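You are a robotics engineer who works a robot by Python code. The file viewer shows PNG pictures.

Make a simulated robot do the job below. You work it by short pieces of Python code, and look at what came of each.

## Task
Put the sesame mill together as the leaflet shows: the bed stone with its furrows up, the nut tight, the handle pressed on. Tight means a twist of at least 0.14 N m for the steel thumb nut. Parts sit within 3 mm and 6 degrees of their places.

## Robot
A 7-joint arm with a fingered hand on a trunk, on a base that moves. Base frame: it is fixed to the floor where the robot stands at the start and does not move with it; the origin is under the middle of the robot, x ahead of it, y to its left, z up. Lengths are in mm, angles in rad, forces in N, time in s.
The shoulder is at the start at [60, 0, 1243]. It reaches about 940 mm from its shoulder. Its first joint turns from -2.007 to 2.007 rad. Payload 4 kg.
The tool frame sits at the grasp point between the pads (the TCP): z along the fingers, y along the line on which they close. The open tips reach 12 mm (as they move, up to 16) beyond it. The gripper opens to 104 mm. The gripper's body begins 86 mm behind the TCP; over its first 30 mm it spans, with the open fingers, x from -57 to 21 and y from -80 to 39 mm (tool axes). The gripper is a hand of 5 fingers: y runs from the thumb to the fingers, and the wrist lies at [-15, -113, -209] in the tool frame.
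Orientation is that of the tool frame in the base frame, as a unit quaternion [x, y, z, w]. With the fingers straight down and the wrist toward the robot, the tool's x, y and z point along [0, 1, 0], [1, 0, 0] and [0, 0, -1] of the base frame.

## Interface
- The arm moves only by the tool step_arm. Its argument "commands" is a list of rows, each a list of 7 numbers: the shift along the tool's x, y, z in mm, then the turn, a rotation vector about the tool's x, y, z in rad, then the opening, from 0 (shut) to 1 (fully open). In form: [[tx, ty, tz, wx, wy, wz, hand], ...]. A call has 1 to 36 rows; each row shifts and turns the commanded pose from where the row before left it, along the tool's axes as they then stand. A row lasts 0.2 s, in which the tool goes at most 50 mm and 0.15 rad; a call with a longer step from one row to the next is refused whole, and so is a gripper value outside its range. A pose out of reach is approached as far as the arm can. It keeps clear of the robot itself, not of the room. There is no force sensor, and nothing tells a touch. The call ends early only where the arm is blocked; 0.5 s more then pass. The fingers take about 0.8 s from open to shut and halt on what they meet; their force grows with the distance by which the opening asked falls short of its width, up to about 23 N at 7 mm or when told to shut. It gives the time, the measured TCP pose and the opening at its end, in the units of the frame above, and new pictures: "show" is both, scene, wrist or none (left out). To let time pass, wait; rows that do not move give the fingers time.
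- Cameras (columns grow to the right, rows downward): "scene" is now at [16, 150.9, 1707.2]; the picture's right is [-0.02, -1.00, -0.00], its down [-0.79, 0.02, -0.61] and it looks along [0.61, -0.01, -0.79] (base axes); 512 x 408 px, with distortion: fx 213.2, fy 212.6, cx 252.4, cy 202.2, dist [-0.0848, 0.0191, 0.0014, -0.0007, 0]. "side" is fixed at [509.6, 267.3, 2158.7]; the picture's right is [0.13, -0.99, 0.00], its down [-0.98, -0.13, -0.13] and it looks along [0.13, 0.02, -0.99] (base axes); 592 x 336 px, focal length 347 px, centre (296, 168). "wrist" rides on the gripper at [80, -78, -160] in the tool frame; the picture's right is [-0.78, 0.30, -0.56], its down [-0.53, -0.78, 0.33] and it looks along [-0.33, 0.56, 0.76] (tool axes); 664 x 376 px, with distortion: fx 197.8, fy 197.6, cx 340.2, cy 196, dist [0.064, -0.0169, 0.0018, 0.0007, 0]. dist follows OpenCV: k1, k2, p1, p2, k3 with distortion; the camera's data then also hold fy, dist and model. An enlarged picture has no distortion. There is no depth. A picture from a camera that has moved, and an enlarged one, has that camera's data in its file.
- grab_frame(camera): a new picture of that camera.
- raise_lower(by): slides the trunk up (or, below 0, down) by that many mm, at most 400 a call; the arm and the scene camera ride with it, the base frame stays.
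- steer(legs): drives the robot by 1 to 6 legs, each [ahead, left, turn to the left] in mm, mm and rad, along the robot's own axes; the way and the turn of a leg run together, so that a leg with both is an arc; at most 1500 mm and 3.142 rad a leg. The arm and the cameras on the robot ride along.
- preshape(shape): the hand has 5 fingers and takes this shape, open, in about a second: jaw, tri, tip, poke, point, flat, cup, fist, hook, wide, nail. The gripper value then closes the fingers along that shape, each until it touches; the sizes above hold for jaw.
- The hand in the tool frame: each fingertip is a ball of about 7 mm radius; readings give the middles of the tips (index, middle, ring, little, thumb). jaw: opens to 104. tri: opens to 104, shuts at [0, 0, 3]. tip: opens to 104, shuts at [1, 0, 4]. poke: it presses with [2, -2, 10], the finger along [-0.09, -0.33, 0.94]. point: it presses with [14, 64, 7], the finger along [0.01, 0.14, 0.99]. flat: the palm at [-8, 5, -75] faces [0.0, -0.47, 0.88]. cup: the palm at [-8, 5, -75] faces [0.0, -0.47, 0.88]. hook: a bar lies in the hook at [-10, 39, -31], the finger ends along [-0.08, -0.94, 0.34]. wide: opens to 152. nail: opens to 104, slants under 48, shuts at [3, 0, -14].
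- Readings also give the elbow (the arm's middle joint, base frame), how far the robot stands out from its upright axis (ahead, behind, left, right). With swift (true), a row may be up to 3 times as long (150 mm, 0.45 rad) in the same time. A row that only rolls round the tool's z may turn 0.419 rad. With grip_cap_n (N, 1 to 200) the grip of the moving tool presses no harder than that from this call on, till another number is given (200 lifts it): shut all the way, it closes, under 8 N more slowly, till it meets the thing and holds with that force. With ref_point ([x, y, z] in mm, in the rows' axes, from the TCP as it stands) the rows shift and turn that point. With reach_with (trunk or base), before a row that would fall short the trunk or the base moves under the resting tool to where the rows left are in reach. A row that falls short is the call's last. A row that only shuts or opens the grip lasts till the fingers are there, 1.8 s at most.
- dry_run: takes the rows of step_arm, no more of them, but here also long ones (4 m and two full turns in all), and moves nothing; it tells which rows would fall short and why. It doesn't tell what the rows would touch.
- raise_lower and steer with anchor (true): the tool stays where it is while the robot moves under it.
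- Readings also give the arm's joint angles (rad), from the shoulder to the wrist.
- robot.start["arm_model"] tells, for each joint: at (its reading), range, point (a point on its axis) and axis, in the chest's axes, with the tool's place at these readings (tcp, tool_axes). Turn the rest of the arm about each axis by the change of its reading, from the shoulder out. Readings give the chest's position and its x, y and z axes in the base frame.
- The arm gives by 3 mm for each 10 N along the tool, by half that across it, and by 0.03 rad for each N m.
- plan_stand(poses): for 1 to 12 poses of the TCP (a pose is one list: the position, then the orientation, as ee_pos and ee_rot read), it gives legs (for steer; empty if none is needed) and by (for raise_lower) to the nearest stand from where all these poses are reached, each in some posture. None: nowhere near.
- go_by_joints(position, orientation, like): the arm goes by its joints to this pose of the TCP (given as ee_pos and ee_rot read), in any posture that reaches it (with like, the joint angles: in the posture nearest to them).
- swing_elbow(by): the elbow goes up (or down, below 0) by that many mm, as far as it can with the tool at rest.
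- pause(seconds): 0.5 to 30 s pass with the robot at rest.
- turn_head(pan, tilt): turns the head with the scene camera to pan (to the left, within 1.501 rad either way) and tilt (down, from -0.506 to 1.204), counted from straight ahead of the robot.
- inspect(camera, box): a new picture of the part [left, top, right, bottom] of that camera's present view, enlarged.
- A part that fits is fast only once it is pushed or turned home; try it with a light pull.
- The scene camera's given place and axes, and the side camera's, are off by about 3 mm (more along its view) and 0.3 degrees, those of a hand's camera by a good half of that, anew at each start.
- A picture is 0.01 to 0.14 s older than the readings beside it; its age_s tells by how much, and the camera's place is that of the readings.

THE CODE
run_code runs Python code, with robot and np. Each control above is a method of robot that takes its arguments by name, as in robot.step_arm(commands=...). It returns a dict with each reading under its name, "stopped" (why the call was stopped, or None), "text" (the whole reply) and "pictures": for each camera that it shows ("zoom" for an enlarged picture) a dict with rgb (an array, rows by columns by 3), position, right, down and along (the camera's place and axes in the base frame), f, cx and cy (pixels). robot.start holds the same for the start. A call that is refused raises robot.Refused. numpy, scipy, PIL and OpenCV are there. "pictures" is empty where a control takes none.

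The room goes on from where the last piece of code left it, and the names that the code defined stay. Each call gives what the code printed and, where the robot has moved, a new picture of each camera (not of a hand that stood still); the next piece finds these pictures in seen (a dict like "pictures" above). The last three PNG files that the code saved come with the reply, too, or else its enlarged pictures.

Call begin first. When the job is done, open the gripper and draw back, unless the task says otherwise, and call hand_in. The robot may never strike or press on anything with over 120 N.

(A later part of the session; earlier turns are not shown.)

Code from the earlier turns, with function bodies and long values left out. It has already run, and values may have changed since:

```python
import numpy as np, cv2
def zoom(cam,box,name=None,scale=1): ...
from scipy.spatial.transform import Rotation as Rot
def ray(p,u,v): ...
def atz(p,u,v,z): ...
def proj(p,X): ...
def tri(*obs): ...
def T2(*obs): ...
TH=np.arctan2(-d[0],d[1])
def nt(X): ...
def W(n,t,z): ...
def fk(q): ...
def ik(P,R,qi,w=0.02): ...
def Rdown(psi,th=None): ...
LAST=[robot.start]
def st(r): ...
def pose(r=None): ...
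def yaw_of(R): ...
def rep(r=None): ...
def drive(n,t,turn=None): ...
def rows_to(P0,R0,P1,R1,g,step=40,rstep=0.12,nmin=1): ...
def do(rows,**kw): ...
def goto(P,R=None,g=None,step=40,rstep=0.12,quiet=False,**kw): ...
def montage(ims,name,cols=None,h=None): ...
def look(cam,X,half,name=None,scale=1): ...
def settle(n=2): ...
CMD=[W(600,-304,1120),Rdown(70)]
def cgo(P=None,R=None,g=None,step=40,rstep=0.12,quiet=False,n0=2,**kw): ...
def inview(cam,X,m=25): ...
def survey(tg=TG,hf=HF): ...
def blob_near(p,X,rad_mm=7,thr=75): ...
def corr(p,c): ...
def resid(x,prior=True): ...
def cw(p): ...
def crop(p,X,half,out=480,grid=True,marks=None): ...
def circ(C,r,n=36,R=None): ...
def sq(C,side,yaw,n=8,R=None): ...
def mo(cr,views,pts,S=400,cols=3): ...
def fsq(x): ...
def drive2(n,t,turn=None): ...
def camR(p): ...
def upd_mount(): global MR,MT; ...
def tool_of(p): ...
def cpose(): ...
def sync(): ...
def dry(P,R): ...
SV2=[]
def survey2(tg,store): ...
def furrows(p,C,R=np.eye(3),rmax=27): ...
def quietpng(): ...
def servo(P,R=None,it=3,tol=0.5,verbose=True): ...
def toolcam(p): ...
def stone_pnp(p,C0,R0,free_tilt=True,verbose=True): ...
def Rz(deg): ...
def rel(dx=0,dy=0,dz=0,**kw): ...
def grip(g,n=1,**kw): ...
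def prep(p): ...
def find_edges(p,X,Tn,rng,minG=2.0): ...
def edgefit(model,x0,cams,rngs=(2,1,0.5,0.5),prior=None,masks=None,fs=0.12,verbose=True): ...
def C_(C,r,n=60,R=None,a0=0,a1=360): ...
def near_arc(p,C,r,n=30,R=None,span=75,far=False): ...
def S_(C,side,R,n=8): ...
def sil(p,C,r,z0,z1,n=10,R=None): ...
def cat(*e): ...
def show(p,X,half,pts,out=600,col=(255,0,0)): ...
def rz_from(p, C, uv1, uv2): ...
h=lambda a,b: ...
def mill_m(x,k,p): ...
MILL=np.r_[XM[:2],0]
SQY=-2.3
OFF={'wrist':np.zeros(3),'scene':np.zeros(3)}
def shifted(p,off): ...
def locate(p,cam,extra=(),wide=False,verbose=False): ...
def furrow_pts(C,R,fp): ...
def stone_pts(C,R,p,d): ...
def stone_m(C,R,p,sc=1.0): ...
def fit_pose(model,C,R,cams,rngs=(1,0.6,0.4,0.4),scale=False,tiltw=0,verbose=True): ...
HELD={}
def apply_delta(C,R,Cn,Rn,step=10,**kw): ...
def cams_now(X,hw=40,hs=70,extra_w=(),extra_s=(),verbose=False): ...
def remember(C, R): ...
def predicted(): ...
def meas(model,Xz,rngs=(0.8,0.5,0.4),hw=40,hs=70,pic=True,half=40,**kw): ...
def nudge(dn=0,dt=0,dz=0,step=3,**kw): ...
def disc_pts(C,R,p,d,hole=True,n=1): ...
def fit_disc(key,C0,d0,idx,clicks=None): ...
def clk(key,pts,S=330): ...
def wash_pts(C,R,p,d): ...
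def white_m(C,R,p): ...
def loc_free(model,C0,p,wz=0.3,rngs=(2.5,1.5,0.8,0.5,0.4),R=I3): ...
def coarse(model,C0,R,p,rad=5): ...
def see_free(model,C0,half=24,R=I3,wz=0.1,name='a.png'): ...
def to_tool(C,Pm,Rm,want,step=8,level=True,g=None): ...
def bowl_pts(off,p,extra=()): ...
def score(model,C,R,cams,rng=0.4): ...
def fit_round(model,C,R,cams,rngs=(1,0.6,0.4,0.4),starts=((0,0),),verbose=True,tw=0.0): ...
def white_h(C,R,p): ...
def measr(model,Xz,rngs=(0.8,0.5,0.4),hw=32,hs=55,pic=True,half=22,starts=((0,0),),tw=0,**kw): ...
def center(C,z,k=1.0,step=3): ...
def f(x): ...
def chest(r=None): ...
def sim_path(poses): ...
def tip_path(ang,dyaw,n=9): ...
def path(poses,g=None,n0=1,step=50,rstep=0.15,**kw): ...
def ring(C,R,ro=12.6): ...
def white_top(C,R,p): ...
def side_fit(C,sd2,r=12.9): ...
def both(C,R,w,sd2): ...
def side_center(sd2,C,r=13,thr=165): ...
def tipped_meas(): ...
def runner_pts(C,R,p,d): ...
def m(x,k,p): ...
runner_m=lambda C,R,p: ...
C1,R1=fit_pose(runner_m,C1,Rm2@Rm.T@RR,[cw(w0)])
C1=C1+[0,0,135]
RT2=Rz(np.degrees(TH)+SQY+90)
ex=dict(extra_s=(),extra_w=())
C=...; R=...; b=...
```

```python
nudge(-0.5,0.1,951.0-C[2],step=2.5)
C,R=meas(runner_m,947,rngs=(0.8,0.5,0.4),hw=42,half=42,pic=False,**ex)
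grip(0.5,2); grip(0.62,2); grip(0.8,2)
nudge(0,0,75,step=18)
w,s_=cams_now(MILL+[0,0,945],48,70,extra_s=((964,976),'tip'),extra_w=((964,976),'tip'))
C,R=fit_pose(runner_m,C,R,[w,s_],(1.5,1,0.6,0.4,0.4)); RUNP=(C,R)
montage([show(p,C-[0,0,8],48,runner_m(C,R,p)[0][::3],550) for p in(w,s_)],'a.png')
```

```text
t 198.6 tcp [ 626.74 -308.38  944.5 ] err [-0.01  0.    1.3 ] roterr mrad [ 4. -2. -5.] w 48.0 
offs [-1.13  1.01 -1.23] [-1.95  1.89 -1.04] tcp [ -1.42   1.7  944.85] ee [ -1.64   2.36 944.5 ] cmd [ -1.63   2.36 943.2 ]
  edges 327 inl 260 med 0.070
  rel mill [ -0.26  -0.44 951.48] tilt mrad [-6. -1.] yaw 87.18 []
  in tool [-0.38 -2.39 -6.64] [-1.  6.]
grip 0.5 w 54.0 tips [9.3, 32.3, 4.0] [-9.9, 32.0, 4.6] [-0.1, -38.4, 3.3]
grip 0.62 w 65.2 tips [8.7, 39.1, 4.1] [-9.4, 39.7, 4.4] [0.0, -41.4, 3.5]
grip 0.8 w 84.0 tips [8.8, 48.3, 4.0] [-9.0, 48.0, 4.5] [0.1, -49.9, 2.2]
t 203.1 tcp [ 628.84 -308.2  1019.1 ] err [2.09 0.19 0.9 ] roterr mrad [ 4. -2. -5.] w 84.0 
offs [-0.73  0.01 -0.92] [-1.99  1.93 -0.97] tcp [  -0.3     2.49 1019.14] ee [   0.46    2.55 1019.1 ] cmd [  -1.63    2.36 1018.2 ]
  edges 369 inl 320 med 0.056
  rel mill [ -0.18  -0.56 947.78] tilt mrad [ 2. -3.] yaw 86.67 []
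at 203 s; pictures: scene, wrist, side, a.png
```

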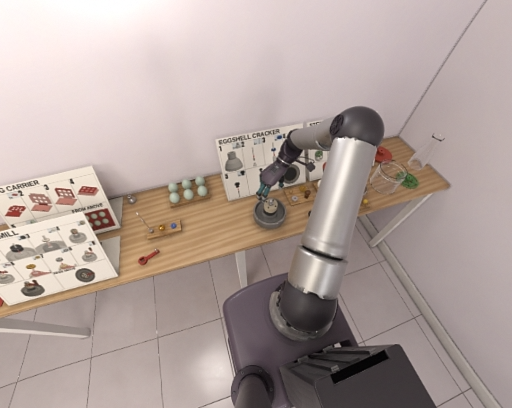

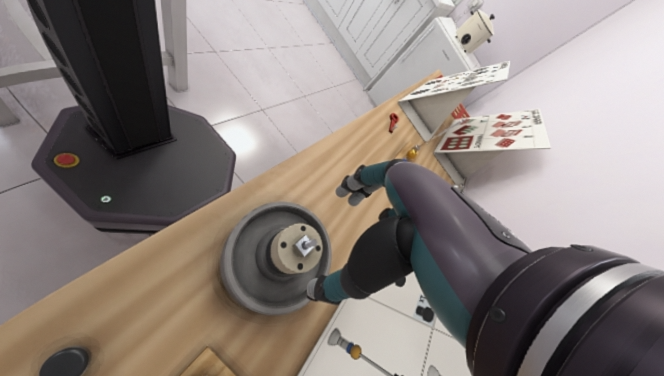

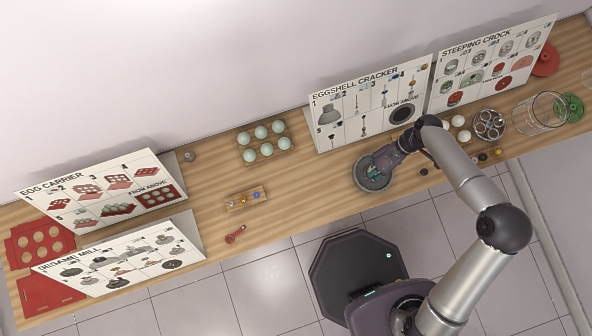

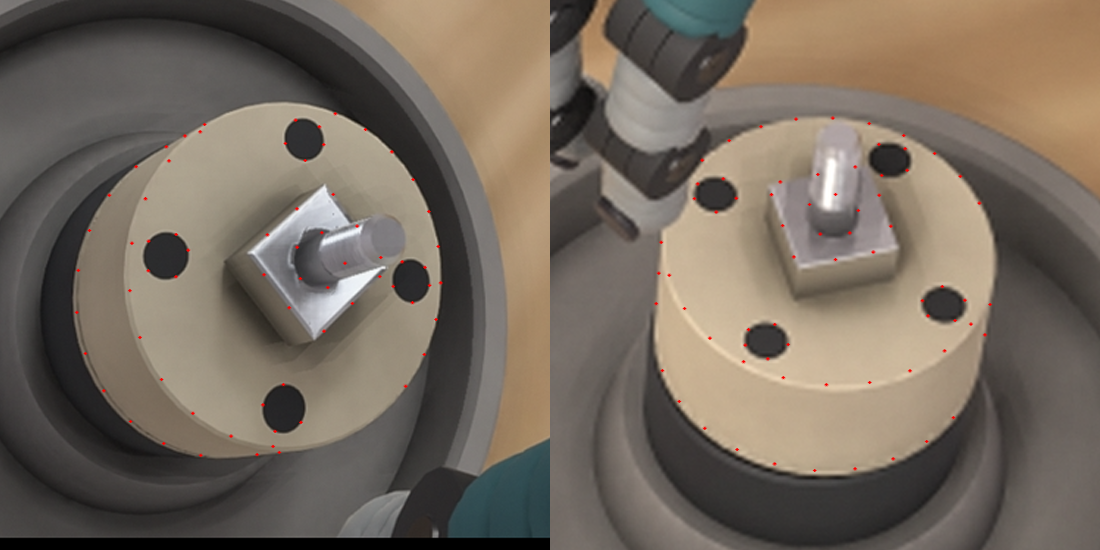

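```python
cgo(W(570,-260,1110),Rdown(90),step=30)
drive2(115,200); sync()
st(robot.turn_head(pan=-0.1,tilt=1.0))
SV4=[]; tg4=dict(crank=(W(582,243,858),55))
cgo(W(570,200,1080),Rdown(90)); survey2(tg4,SV4)
cgo(W(565,240,950),Rdown(60),step=25); survey2(tg4,SV4)
cgo(W(480,200,920),Rdown(40),step=25); survey2(tg4,SV4)
cgo(W(470,110,920),Rdown(80),step=25); survey2(tg4,SV4)
print(LAST[0]['joint angles'],LAST[0]['elbow'])
KV=[cw(d['crank']) for d in SV4]
crk=[crop(p,W(582,243,858),50,600) for p in KV]; montage([c[0] for c in crk],'a.png',2)
```

```text
t 204.6 tcp [ 571.17 -257.62 1111.7 ] err [1.17 2.38 1.7 ] roterr mrad [-6. -1. -3.] w 84.0 
robot at [117.59 191.75   0.  ] -0.002838847236224018 None
tcp [ 556.33  140.64 1110.4 ] err [-2.82  4.08  0.4 ]
t 209.5 tcp [ 569.83  199.11 1080.6 ] err [-0.17 -0.89  0.6 ] roterr mrad [-2.  0. -5.] w 84.0 
t 211.2 tcp [567.62 240.47 950.9 ] err [2.62 0.47 0.9 ] roterr mrad [-0. -4. -3.] w 84.0 
t 212.7 tcp [481.86 199.41 919.  ] err [ 1.86 -0.59 -1.  ] roterr mrad [ 3. -2. -1.] w 84.0 
t 214.5 tcp [471.91 110.41 922.  ] err [1.91 0.41 2.  ] roterr mrad [ 0.  0. -1.] w 84.0 
[0.963, 0.922, 0.414, 2.033, 0.436, 0.595, -2.457] [315.5, 117.9, 1453.8]
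at 215 s; pictures: scene, wrist, side, a.png
```

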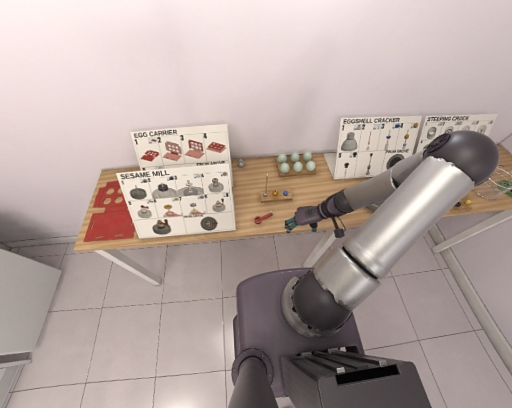

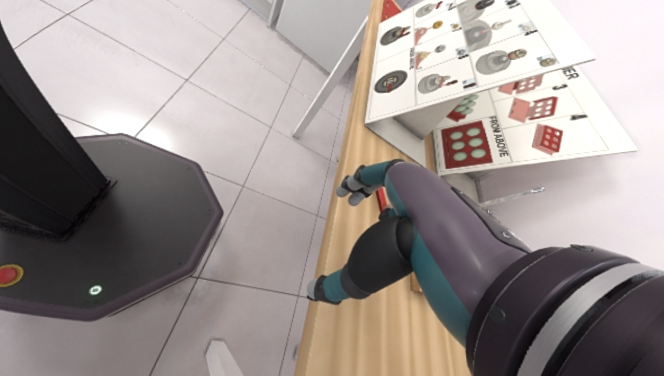

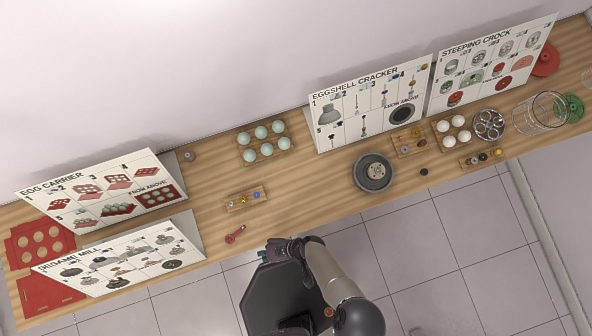

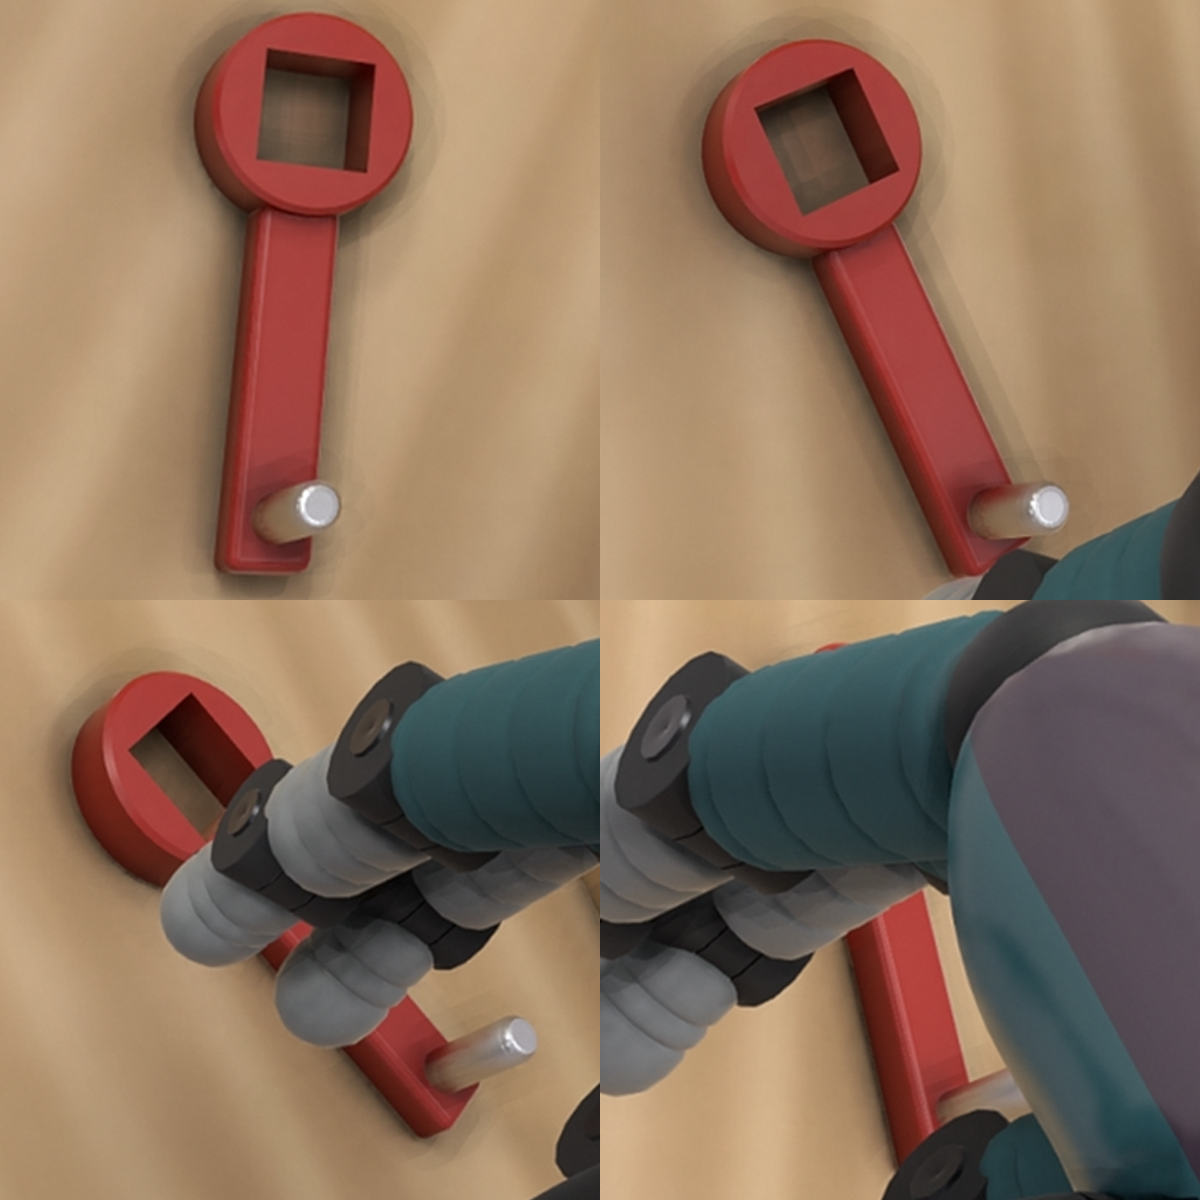

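```python
pc=cw(SV2[0]['crank'])
KV=[KV[0],KV[1],KV[2],pc]
def L_(A,B,n):
    t=np.linspace(0,1,n)[:,None]; d=(B-A)/np.linalg.norm(B-A); return A+t*(B-A),np.tile(d,(n,1))
def cc(k,a,b): return (KV[k],*crk[k][1](a,b))
cor=[tri(cc(0,266,48),cc(1,154,109),cc(2,128,149),(pc,323,62)),tri(cc(0,376,64),cc(1,254,68),cc(2,192,92),(pc,382,87)),tri(cc(0,367,173),cc(1,300,174),(pc,364,134)),tri(cc(0,256,158),cc(1,203,216),(pc,302,111))]
for X,e in cor: print(nt(X),e)
pin,e=tri(cc(0,318,505),cc(1,448,508),cc(2,519,438),(pc,273,262)); print('pin',nt(pin),e)
KC=np.mean([c[0] for c in cor],0); d=pin-KC; KY=np.degrees(np.arctan2(d[1],d[0])-TH); print(nt(KC),KY,np.hypot(*d[:2]),d[2])
RK=Rz(np.degrees(TH)+KY)
def crank_pts(C,R,p,d,part='all'):
    r,H,a,wa,za,xp,zp,rp=d; z=R[:,2]; cam=R.T@(p['position']-C); sg=np.sign(cam[1])
    def arc(Cc,rr,n,span,far=False):
        X,Tn=near_arc(p,Cc,rr,n,R,span,far); L=(X-C)@R; keep=~((L[:,0]>0)&(np.abs(L[:,1])<9)&(L[:,2]<-2)); X=X.copy(); X[~keep]=X[keep][0]; Tn=Tn.copy(); Tn[~keep]=Tn[keep][0]; return X,Tn
    e=[S_(C,a,R,9),near_arc(p,C-z*0.4,r-0.3,36,R,85,far=True),near_arc(p,C,r-0.9,24,R,70),arc(C-z*(H-0.8),r,24,75)]
    P=lambda x,y,zz:C+R@[x,y,zz]
    e+=[L_(P(20,-sg*(wa/2-0.3),-za-0.3),P(58,-sg*(wa/2-0.3),-za-0.3),14),L_(P(22,sg*wa/2,-H+0.7),P(68,sg*wa/2,-H+0.7),14),C_(P(xp,0,zp),rp-1.2,12,R),sil(p,P(xp,0,0),rp,2,zp-3,5,R)]
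    return cat(*e)
def m(x,k,p): return crank_pts(x[:3]+x[12+3*k:15+3*k],RK@Rz(x[3]),p,x[4:12])
x0=np.r_[KC,0,17,10.5,19,14,3,np.hypot(*d[:2]),d[2],4,np.zeros(12)]
x=edgefit(m,x0,KV,rngs=(1.5,1.0,0.7,0.5,0.4),prior=lambda x:x[12:]*0.15); print(nt(x[:3]),x[3:12],[nt(a) for a in x[12:].reshape(-1,3)])
montage([show(p,x[:3]+RK@[28,0,0],52,m(x,k,p)[0],600) for k,p in enumerate(KV)],'a.png',2)
```

```text
[555.65 273.84 864.84] [1.67, 0.22, 0.65, 0.97]
[573.54 280.94 864.54] [2.0, 0.27, 0.79, 1.27]
[580.56 263.35 865.32] [1.55, 0.69, 0.88]
[562.86 256.52 865.11] [1.48, 0.22, 1.26]
pin [592.42 207.86 880.77] [1.79, 0.37, 0.76, 1.05]
[568.15 268.66 864.95] -68.24436352638003 65.46109413119521 15.814476703899686
  edges 625 inl 585 med 0.047
[568.34 268.68 864.5 ] [ 0.32 17.39 11.74 19.01 13.53  3.97 65.73 16.87  4.  ] [array([-0.21,  1.23,  1.91]), array([-0.09,  0.07,  0.15]), array([ 0.92, -0.24, -1.82]), array([-0.62, -1.11, -0.2 ])]
at 215 s; pictures: a.png
```

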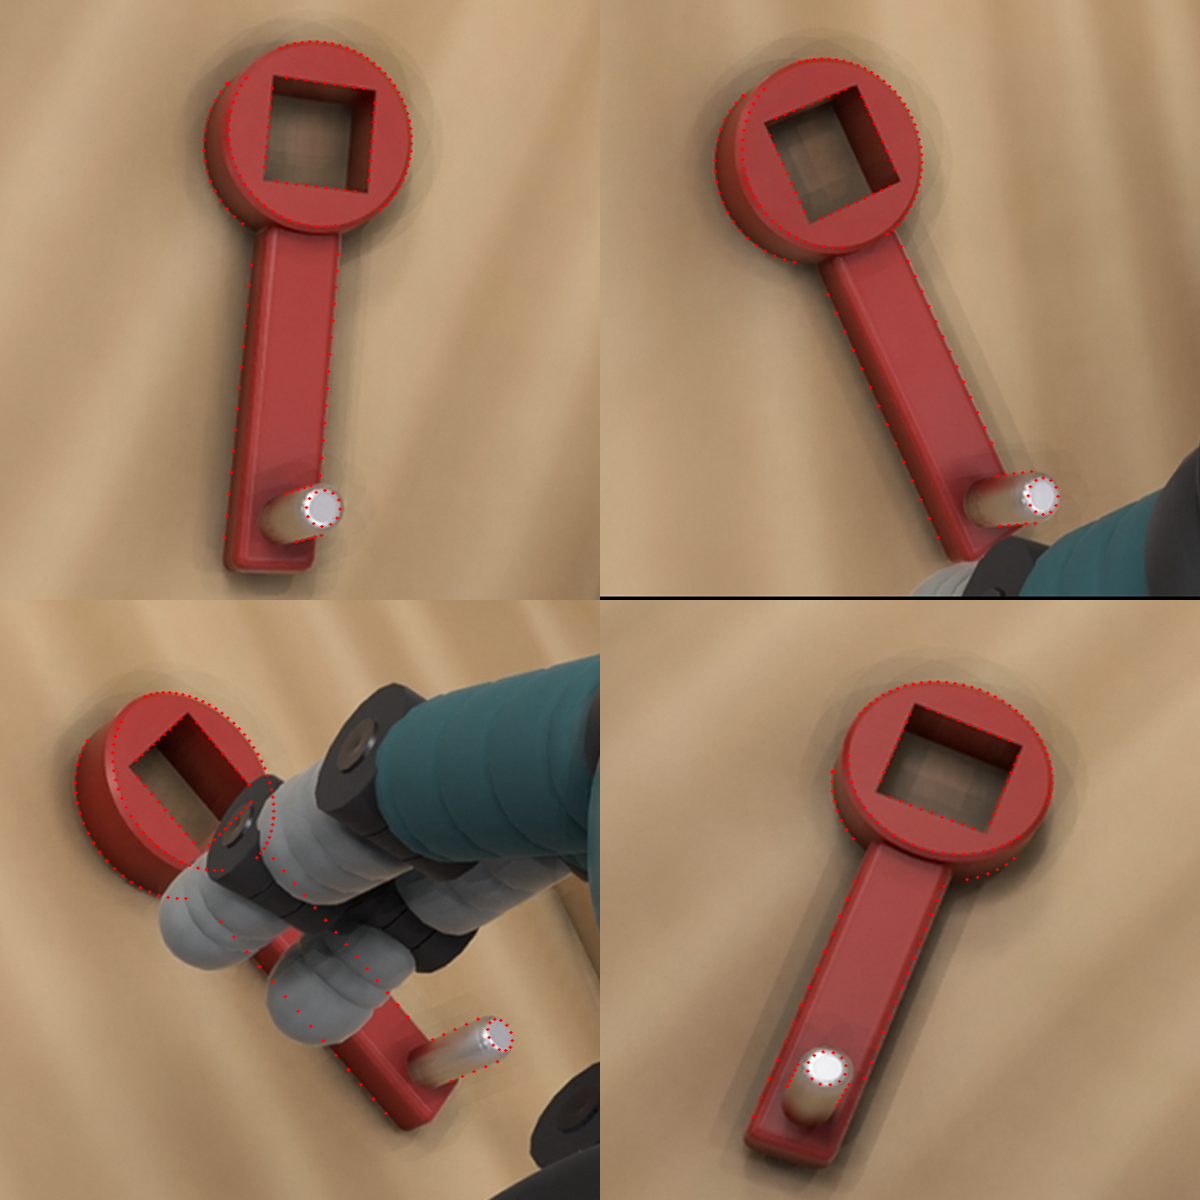

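```python
KD=np.array([17.45,12,19.05,13.6,4,65.9,16.9,4]); crank_m=lambda C,R,p:crank_pts(C,R,p,KD)
RK=RK@Rz(x[3]); KC=np.r_[x[:2],863.6]
cgo(W(480,200,990),Rdown(45),step=25)
drive2(110,290); sync()
sim_path([(KC+[0,0,z],Rdown(42)) for z in (100,50,0)])
cgo(KC+[0,0,100],Rdown(42),g=0.5,step=25)
cgo(KC+[0,0,40],step=20)
C,Pm,Rm=see_free(crank_m,KC,half=50,R=RK,wz=0.02); print(LAST[0]['joint angles'],LAST[0]['fingertips'])
```

```text
t 216.2 tcp [479.39 200.74 991.7 ] err [-0.61  0.74  1.7 ] roterr mrad [-0.  3. -1.] w 84.0 
robot at [108.94 288.49   0.  ] -0.003838847236224019 None
tcp [475.22 296.6  991.  ] err [3.82 0.36 1.  ]
[ 0.93  0.89  0.71  2.09  0.93  0.09 -2.16] 0.0 elbow [ 331.   71. 1462.] wrist [ 494.  182. 1173.]
[ 0.99  1.11  0.76  2.05  0.84 -0.04 -2.22] 0.0 elbow [ 340.   27. 1396.] wrist [ 494.  182. 1123.]
[ 1.02  1.31  0.76  1.99  0.75 -0.13 -2.27] 0.0 elbow [ 345.    1. 1333.] wrist [ 494.  182. 1073.]
t 219.3 tcp [569.22 269.01 963.9 ] err [0.89 0.33 0.3 ] roterr mrad [4. 2. 5.] w 51.4 
t 220.5 tcp [569.85 268.03 905.8 ] err [ 1.52 -0.65  2.2 ] roterr mrad [ 4. -1.  5.] w 51.4 
  edges 128 inl 125 med 0.056
seen at [569.46 268.91 861.38] tcp [568.83 268.27 903.11] ee [569.85 268.03 905.8 ] in tool [-0.15  0.84 41.73]
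[0.998, 1.145, 0.756, 2.039, 0.824, -0.047, -2.234] [[9.2, 33.2, 3.7], [-8.7, 33.1, 4.3], [-25.5, -7.3, -55.0], [-36.1, -7.4, -62.0], [0.2, -33.8, 3.0]]
at 221 s; pictures: scene, wrist, side, a.png
```

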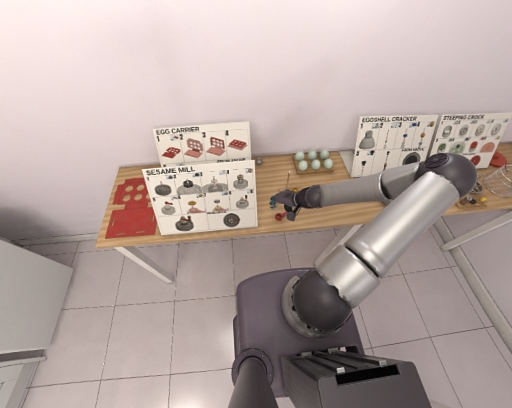

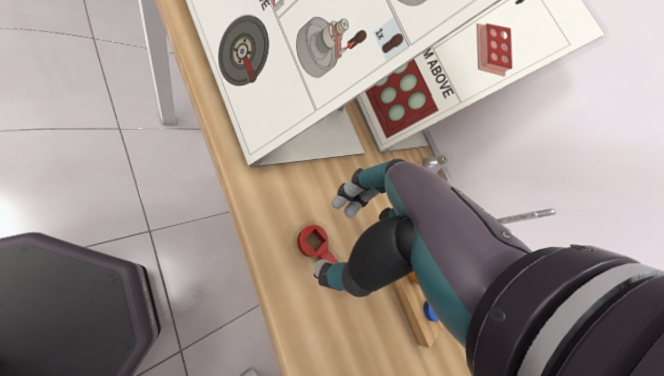

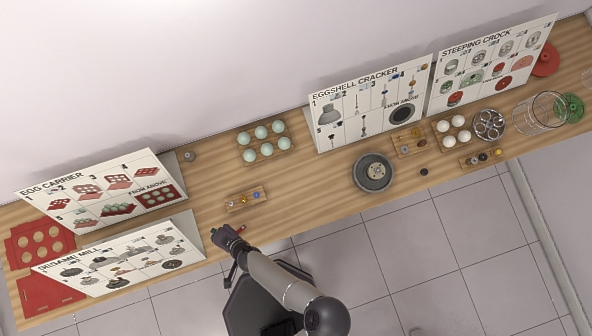

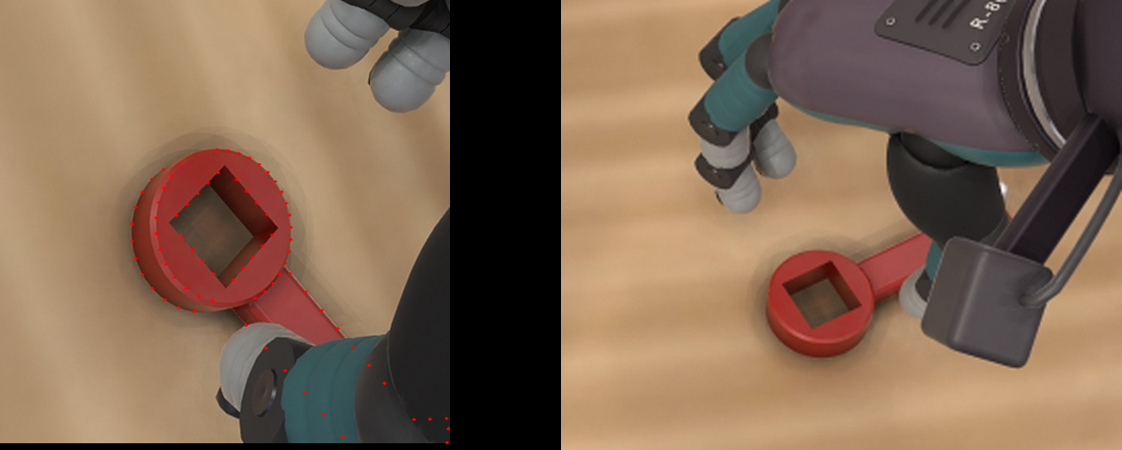

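```python
to_tool(C,Pm,Rm,(0,-1.7,6),step=10,g=0.45)
C,Pm,Rm=see_free(crank_m,C,half=40,R=RK,wz=0.02)
to_tool(C,Pm,Rm,(0,-1.7,1.5),step=2,level=False)
C,Pm,Rm=see_free(crank_m,C,half=40,R=RK,wz=0.02); print(LAST[0]['fingertips'])
to_tool(C,Pm,Rm,(0,-1.7,-0.8),step=1,level=False)
C,Pm,Rm=see_free(crank_m,C,half=40,R=RK,wz=0.02); print(LAST[0]['fingertips'])
```

```text
t 222.0 tcp [569.31 269.64 870.3 ] err [-0.91 -0.83  2.43] roterr mrad [-0. -4. -5.] w 47.1 
  edges 123 inl 109 med 0.050
seen at [569.37 267.75 862.63] tcp [569.06 269.25 868.04] ee [569.31 269.64 870.3 ] in tool [-1.28 -0.77  5.42]
t 223.3 tcp [571.28 269.78 865.6 ] err [-0.51 -0.33  1.64] roterr mrad [-2. -3.  1.] w 47.1 
  edges 126 inl 115 med 0.045
seen at [571.32 268.24 863.22] tcp [572.93 269.93 864.9 ] ee [571.28 269.78 865.6 ] in tool [-0.17 -2.33  1.68]
[[8.5, 30.9, 4.8], [-9.2, 30.0, 4.1], [-25.5, -7.3, -55.0], [-36.1, -7.4, -62.0], [0.6, -31.8, 3.2]]
t 224.6 tcp [571.91 268.35 861.9 ] err [ 0.46 -1.2   0.41] roterr mrad [-2. -3.  1.] w 47.1 
  edges 125 inl 112 med 0.049
seen at [570.8  267.47 862.79] tcp [572.21 268.11 861.98] ee [571.91 268.35 861.9 ] in tool [ 0.46 -1.47 -0.81]
[[8.5, 30.9, 4.8], [-9.2, 30.0, 4.1], [-25.5, -7.3, -55.0], [-36.1, -7.4, -62.0], [0.6, -31.8, 3.2]]
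at 225 s; pictures: scene, wrist, side, a.png
```

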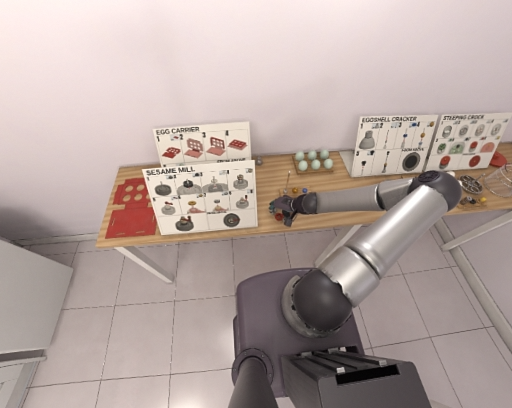

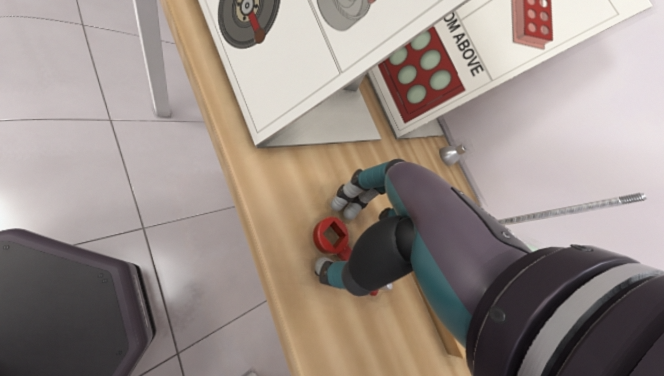

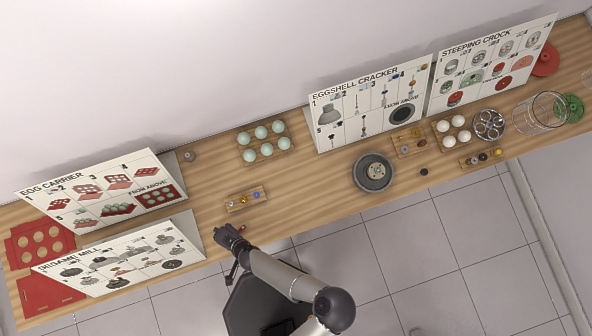

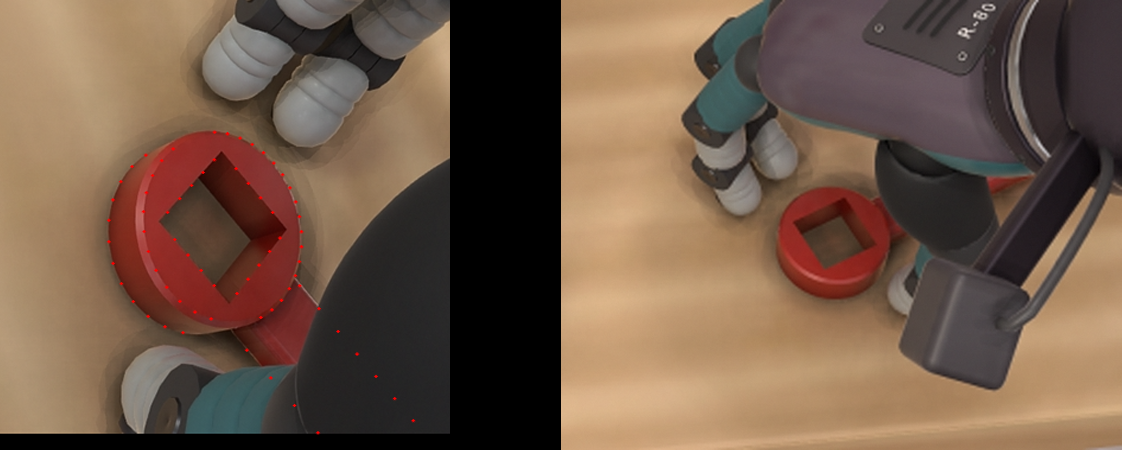

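```python
nudge(0,0,-1.0)
C,Pm,Rm=see_free(crank_m,C,half=40,R=RK,wz=0.02); print(LAST[0]['fingertips'])
grip(0.0,2,grip_cap_n=6); grip(0.0,1,grip_cap_n=12)
nudge(0,0,16,step=6)
def in_hand(model,C,R,Pm,Rm,half=40,name='a.png'):
    w0=look('wrist',pose()[0],half); Pm2,Rm2=tool_of(w0); HELD['P'],HELD['R']=Pm2,Rm2; p=cw(w0)
    R0=Rm2@Rm.T@R; C1=coarse(model,Pm2+Rm2@Rm.T@(C-Pm),R0,p)
    C1,R1=fit_pose(model,C1,R0,[p],(1.5,1,0.6,0.4)); remember(C1,R1)
    montage([show(p,C1,half,model(C1,R1,p)[0][::2],450),look('scene',Pm2,70)['rgb']],name,2,450)
    print(LAST[0]['width'],[LAST[0]['fingertips'][i] for i in(0,1,4)])
    return C1,R1,Pm2,Rm2
C1,R1,Pm,Rm=in_hand(crank_m,C,RK,Pm,Rm)
```

```text
t 225.5 tcp [571.73 268.22 861.4 ] err [ 0.28 -1.34  0.91] roterr mrad [-1. -1.  1.] w 46.9 
  edges 124 inl 110 med 0.046
seen at [570.75 267.42 862.84] tcp [572.05 267.87 861.56] ee [571.73 268.22 861.4 ] in tool [ 0.52 -1.27 -1.28]
[[8.5, 30.9, 4.8], [-9.2, 30.0, 4.1], [-25.5, -7.3, -55.0], [-36.1, -7.4, -62.0], [0.1, -31.1, 2.3]]
grip 0.0 w 27.0 tips [9.3, 19.6, 4.0] [-8.6, 18.9, 3.8] [-0.1, -25.9, 2.9]
grip 0.0 w 28.1 tips [9.0, 19.5, 3.9] [-9.2, 19.1, 2.8] [0.2, -23.8, 3.5]
t 228.8 tcp [570.57 268.79 878.3 ] err [-0.88 -0.76  1.81] roterr mrad [ 1. -2. -3.] w 27.9 
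  edges 118 inl 98 med 0.070
  rel mill [-58.37 580.23 876.75] tilt mrad [ 28. -41.] yaw -67.69 []
  in tool [-0.33 -0.71 -0.21] [-55.  -6.]
27.9 [[9.0, 19.5, 3.9], [-9.2, 19.1, 2.8], [0.2, -23.8, 3.5]]
at 229 s; pictures: scene, wrist, side, a.png
```

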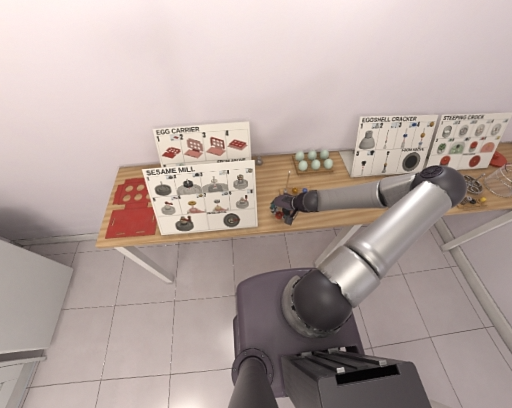

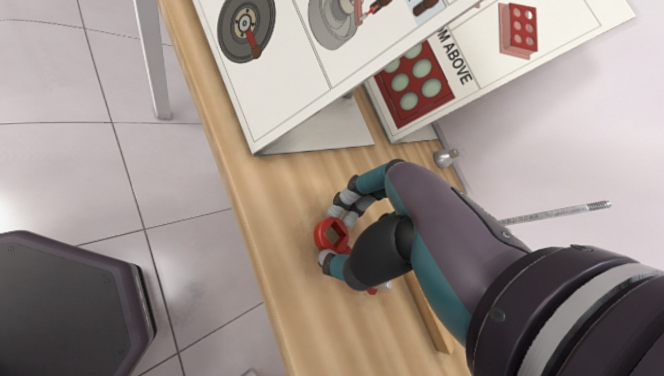

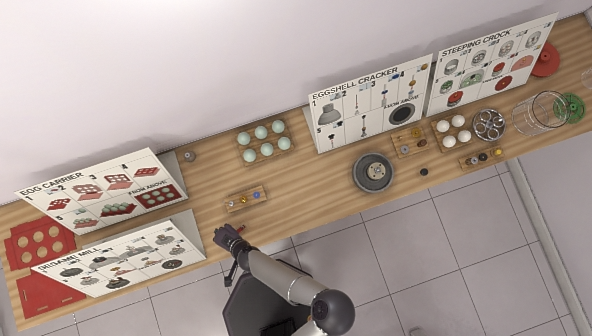

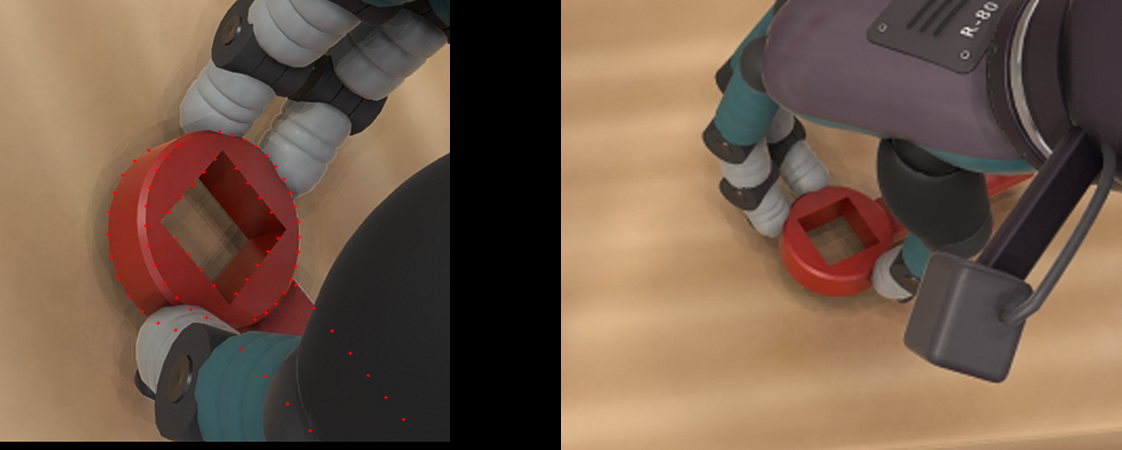

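```python
st(robot.pause(seconds=3))
C1,R1,Pm,Rm=in_hand(crank_m,C1,R1,Pm,Rm)
st(robot.pause(seconds=5))
C1,R1,Pm,Rm=in_hand(crank_m,C1,R1,Pm,Rm)
```

```text
edges 119 inl 105 med 0.075
  rel mill [-58.9  580.8  877.31] tilt mrad [ 49. -42.] yaw -68.54 []
  in tool [ 0.44 -0.71 -0.87] [-70.   9.]
26.3 [[9.0, 19.5, 3.9], [-9.1, 19.1, 4.1], [0.8, -22.5, 3.1]]
  edges 118 inl 101 med 0.062
  rel mill [-58.19 580.06 876.18] tilt mrad [ 44. -50.] yaw -68.51 []
  in tool [-0.59 -0.69  0.26] [-72.  -0.]
25.9 [[9.4, 19.2, 3.9], [-9.1, 19.1, 4.1], [-0.3, -23.8, 2.8]]
at 237 s; pictures: scene, wrist, side, a.png
```

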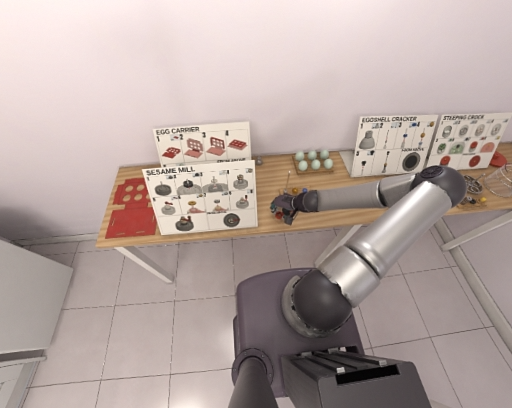

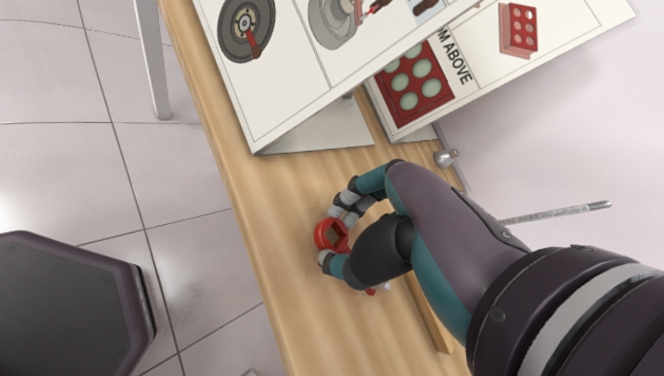

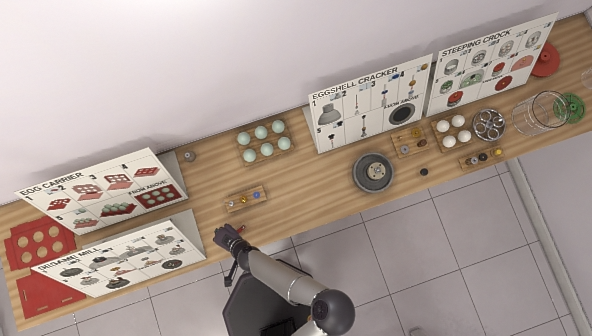

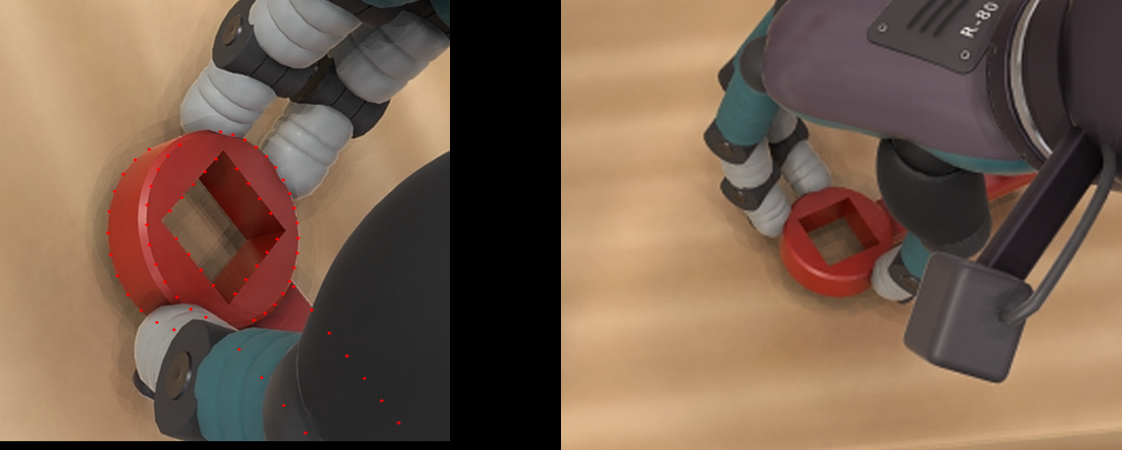

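```python
nudge(0,0,170,step=30)
drive2(130,-205); sync()
st(robot.turn_head(pan=-0.3,tilt=0.95))
HELD['P'],HELD['R']=CMD[0].copy(),CMD[1].copy(); C1,R1=predicted()
RT3=Rz(np.degrees(TH)-3.3)
apply_delta(C1,R1,MILL+[0,0,1030],RT3,step=25)
nudge(0,0,-28,step=12)
OFF['wrist']=np.zeros(3)
b=look('scene',MILL+[0,0,915],100); locate(b,'scene',(),wide=True,verbose=True)
def bowl_pts(off,p,extra=()):
    C=lambda z:MILL+[0,0,z]+off
    e=[C_(C(895.4),66,120),C_(C(897.4),68,90),near_arc(p,C(895.4),75,70,span=105,far=True),near_arc(p,C(896.4),33,40,span=70),near_arc(p,C(881.4),38,40)]
    for t in extra:
        if isinstance(t,tuple): e.append(sil(p,C(0),4,t[0],t[1],12))
    if 'tip' in extra: e.append(C_(C(980.6),3,16))
    if 'run' in extra:
        Cr,Rr=RUNP; Rr=Rz(np.degrees(np.arctan2(Rr[1,0],Rr[0,0])))
        e+=[C_(Cr+off+Rr@Rz(45+90*k)@[22.5,0,0],3.75,14) for k in range(4)]
    return cat(*e)
ex=dict(extra_s=('run',(964,976)),extra_w=('run',))
C,R=meas(crank_m,1000,rngs=(1.5,1,0.6,0.4),hw=45,hs=70,half=50,verbose=True,**ex); print(LAST[0]['width'])
```

```text
t 238.8 tcp [ 571.01  270.36 1046.8 ] err [-0.44  0.8   0.31] roterr mrad [ 1. -2. -3.] w 27.2 
robot at [ 127.27 -194.38    0.  ] -0.006838847236224022 None
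tcp [ 593.2  -215.52 1047.9 ] err [ 3.39 -0.56  1.41]
t 245.6 tcp [ 626.71 -310.93 1030.2 ] err [-0.9  -0.67 -0.02] roterr mrad [ 8.  3. -1.] w 27.1 
t 246.9 tcp [ 625.27 -310.23 1002.6 ] err [-2.33  0.04  0.38] roterr mrad [ 6.  3. -4.] w 26.3 
  edges 299 inl 280 med 0.069
  edges 371 inl 349 med 0.065
  edges 378 inl 312 med 0.083
offs [-1.77  1.06 -0.57] [-1.22  1.73 -1.98] tcp [  -2.38    0.05 1002.17] ee [  -3.11    0.52 1002.6 ] cmd [  -0.78    0.48 1002.22]
  edges 189 inl 147 med 0.116
  rel mill [  -1.58   -1.53 1002.73] tilt mrad [22. -4.] yaw -3.13 []
  in tool [-0.36 -1.74 -0.55] [-91.  -4.]
26.3
at 247 s; pictures: scene, wrist, side, a.png
```

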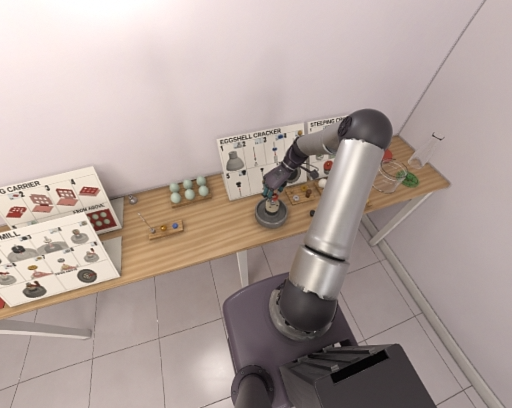

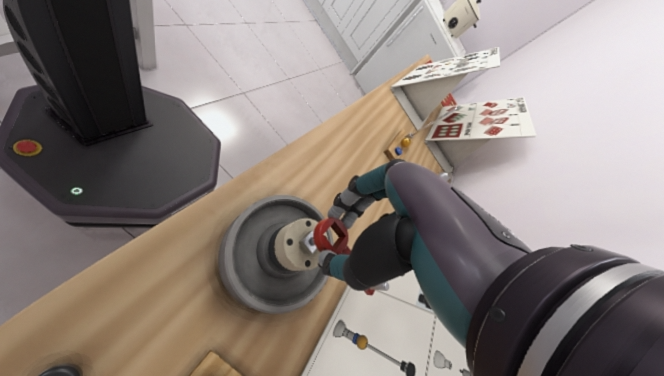

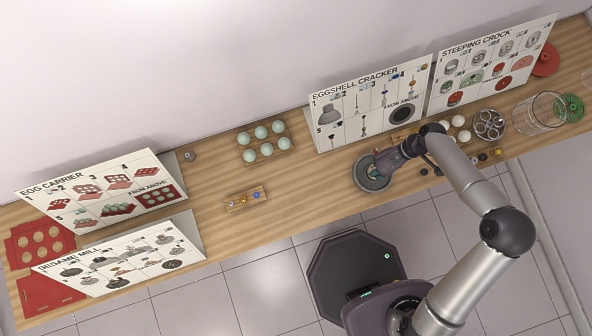

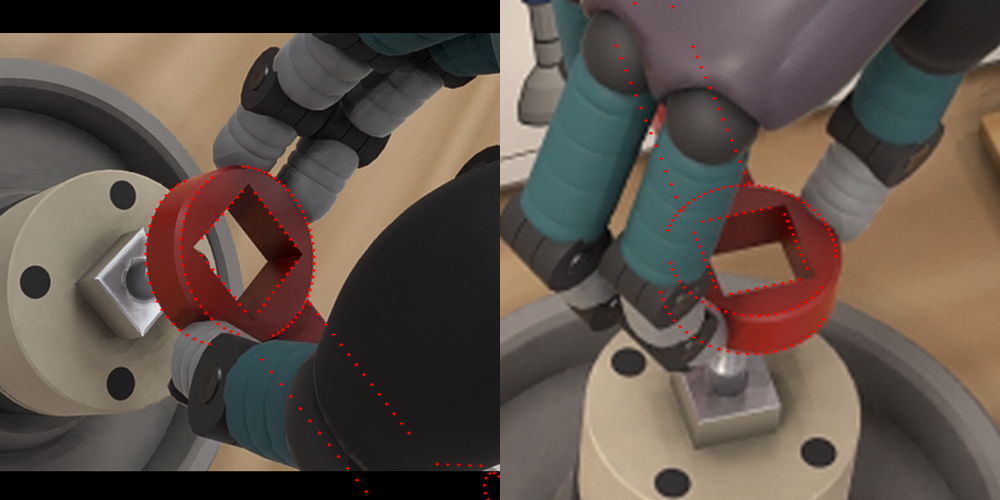

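```python
RC=np.r_[RUNP[0][:2],0]
apply_delta(C,R,RC+[0,0,973.0],RT3,step=8)
ex=dict(extra_s=('run',),extra_w=('run',))
C,R=meas(crank_m,968,rngs=(1.2,0.8,0.5,0.4),hw=62,hs=70,half=55,**ex); print('bottom',nt(C-12*R[:,2]-RC))
```

```text
t 248.4 tcp [ 629.52 -309.09  971.4 ] err [ 0.5   0.21 -1.07] roterr mrad [ 2.  3. -1.] w 25.9 
offs [-0.6   0.85  0.9 ] [-1.21  1.71 -2.04] tcp [  0.77   0.76 972.27] ee [  1.13   1.66 971.4 ] cmd [  0.63   1.45 972.47]
  edges 231 inl 189 med 0.121
  rel mill [  1.04  -1.4  973.62] tilt mrad [-2. 20.] yaw -2.40 []
  in tool [ 0.24 -2.16 -1.36] [-95.  12.]
bottom [  1.24  -1.08 961.62]
at 248 s; pictures: scene, wrist, side, a.png
```

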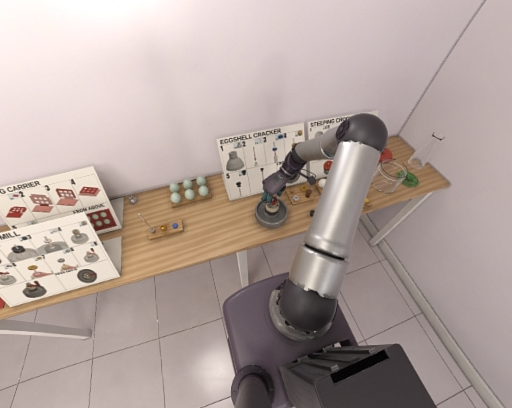

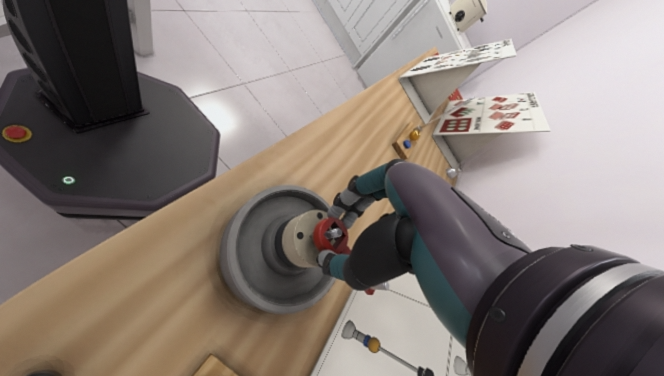

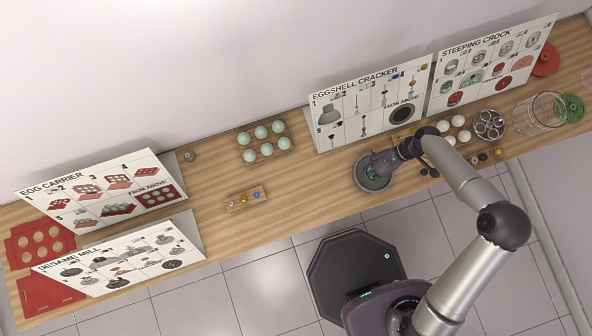

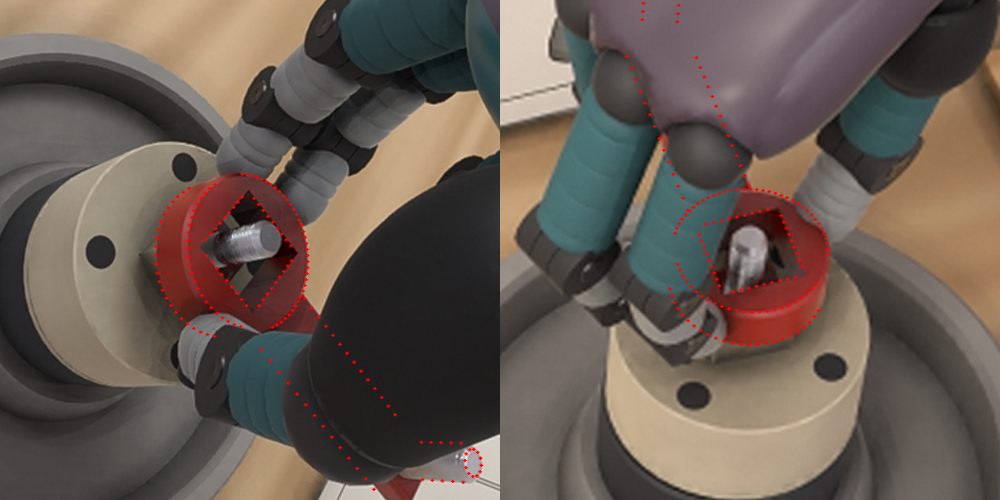

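```python
apply_delta(C,R,RC+[0,0,971.0],Rot.from_rotvec(0.3*Rot.from_matrix(R@RT3.T).as_rotvec()*[1,1,0]).as_matrix()@RT3,step=1.5)
C,R=meas(crank_m,966,rngs=(1.0,0.7,0.5,0.4),hw=62,hs=70,half=55,pic=False,**ex); b=nt(C-12*R[:,2]-RC); print('bottom',b); quietpng()
```

```text
t 249.5 tcp [ 628.13 -308.74  969.  ] err [ 0.3  -0.3  -0.88] roterr mrad [ 7. -1. -1.] w 25.9 
offs [-1.34  1.36 -0.22] [-1.24  1.74 -2.1 ] tcp [ -0.73   1.91 969.41] ee [ -0.26   2.01 969.  ] cmd [ -0.55   2.31 969.88]
  edges 228 inl 190 med 0.091
  rel mill [ -0.51  -0.29 970.85] tilt mrad [-3.  3.] yaw -3.46 []
  in tool [ 0.26 -2.17 -1.49] [-94.  11.]
bottom [ -0.3    0.23 958.85]
at 250 s; pictures: scene, wrist, side, z.png
```

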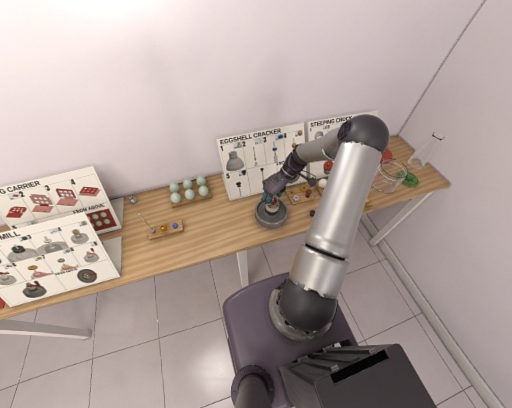

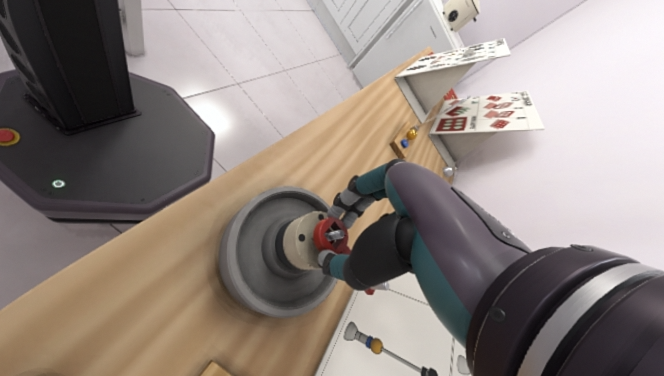

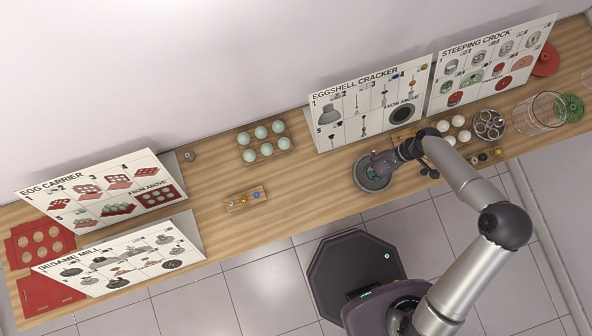

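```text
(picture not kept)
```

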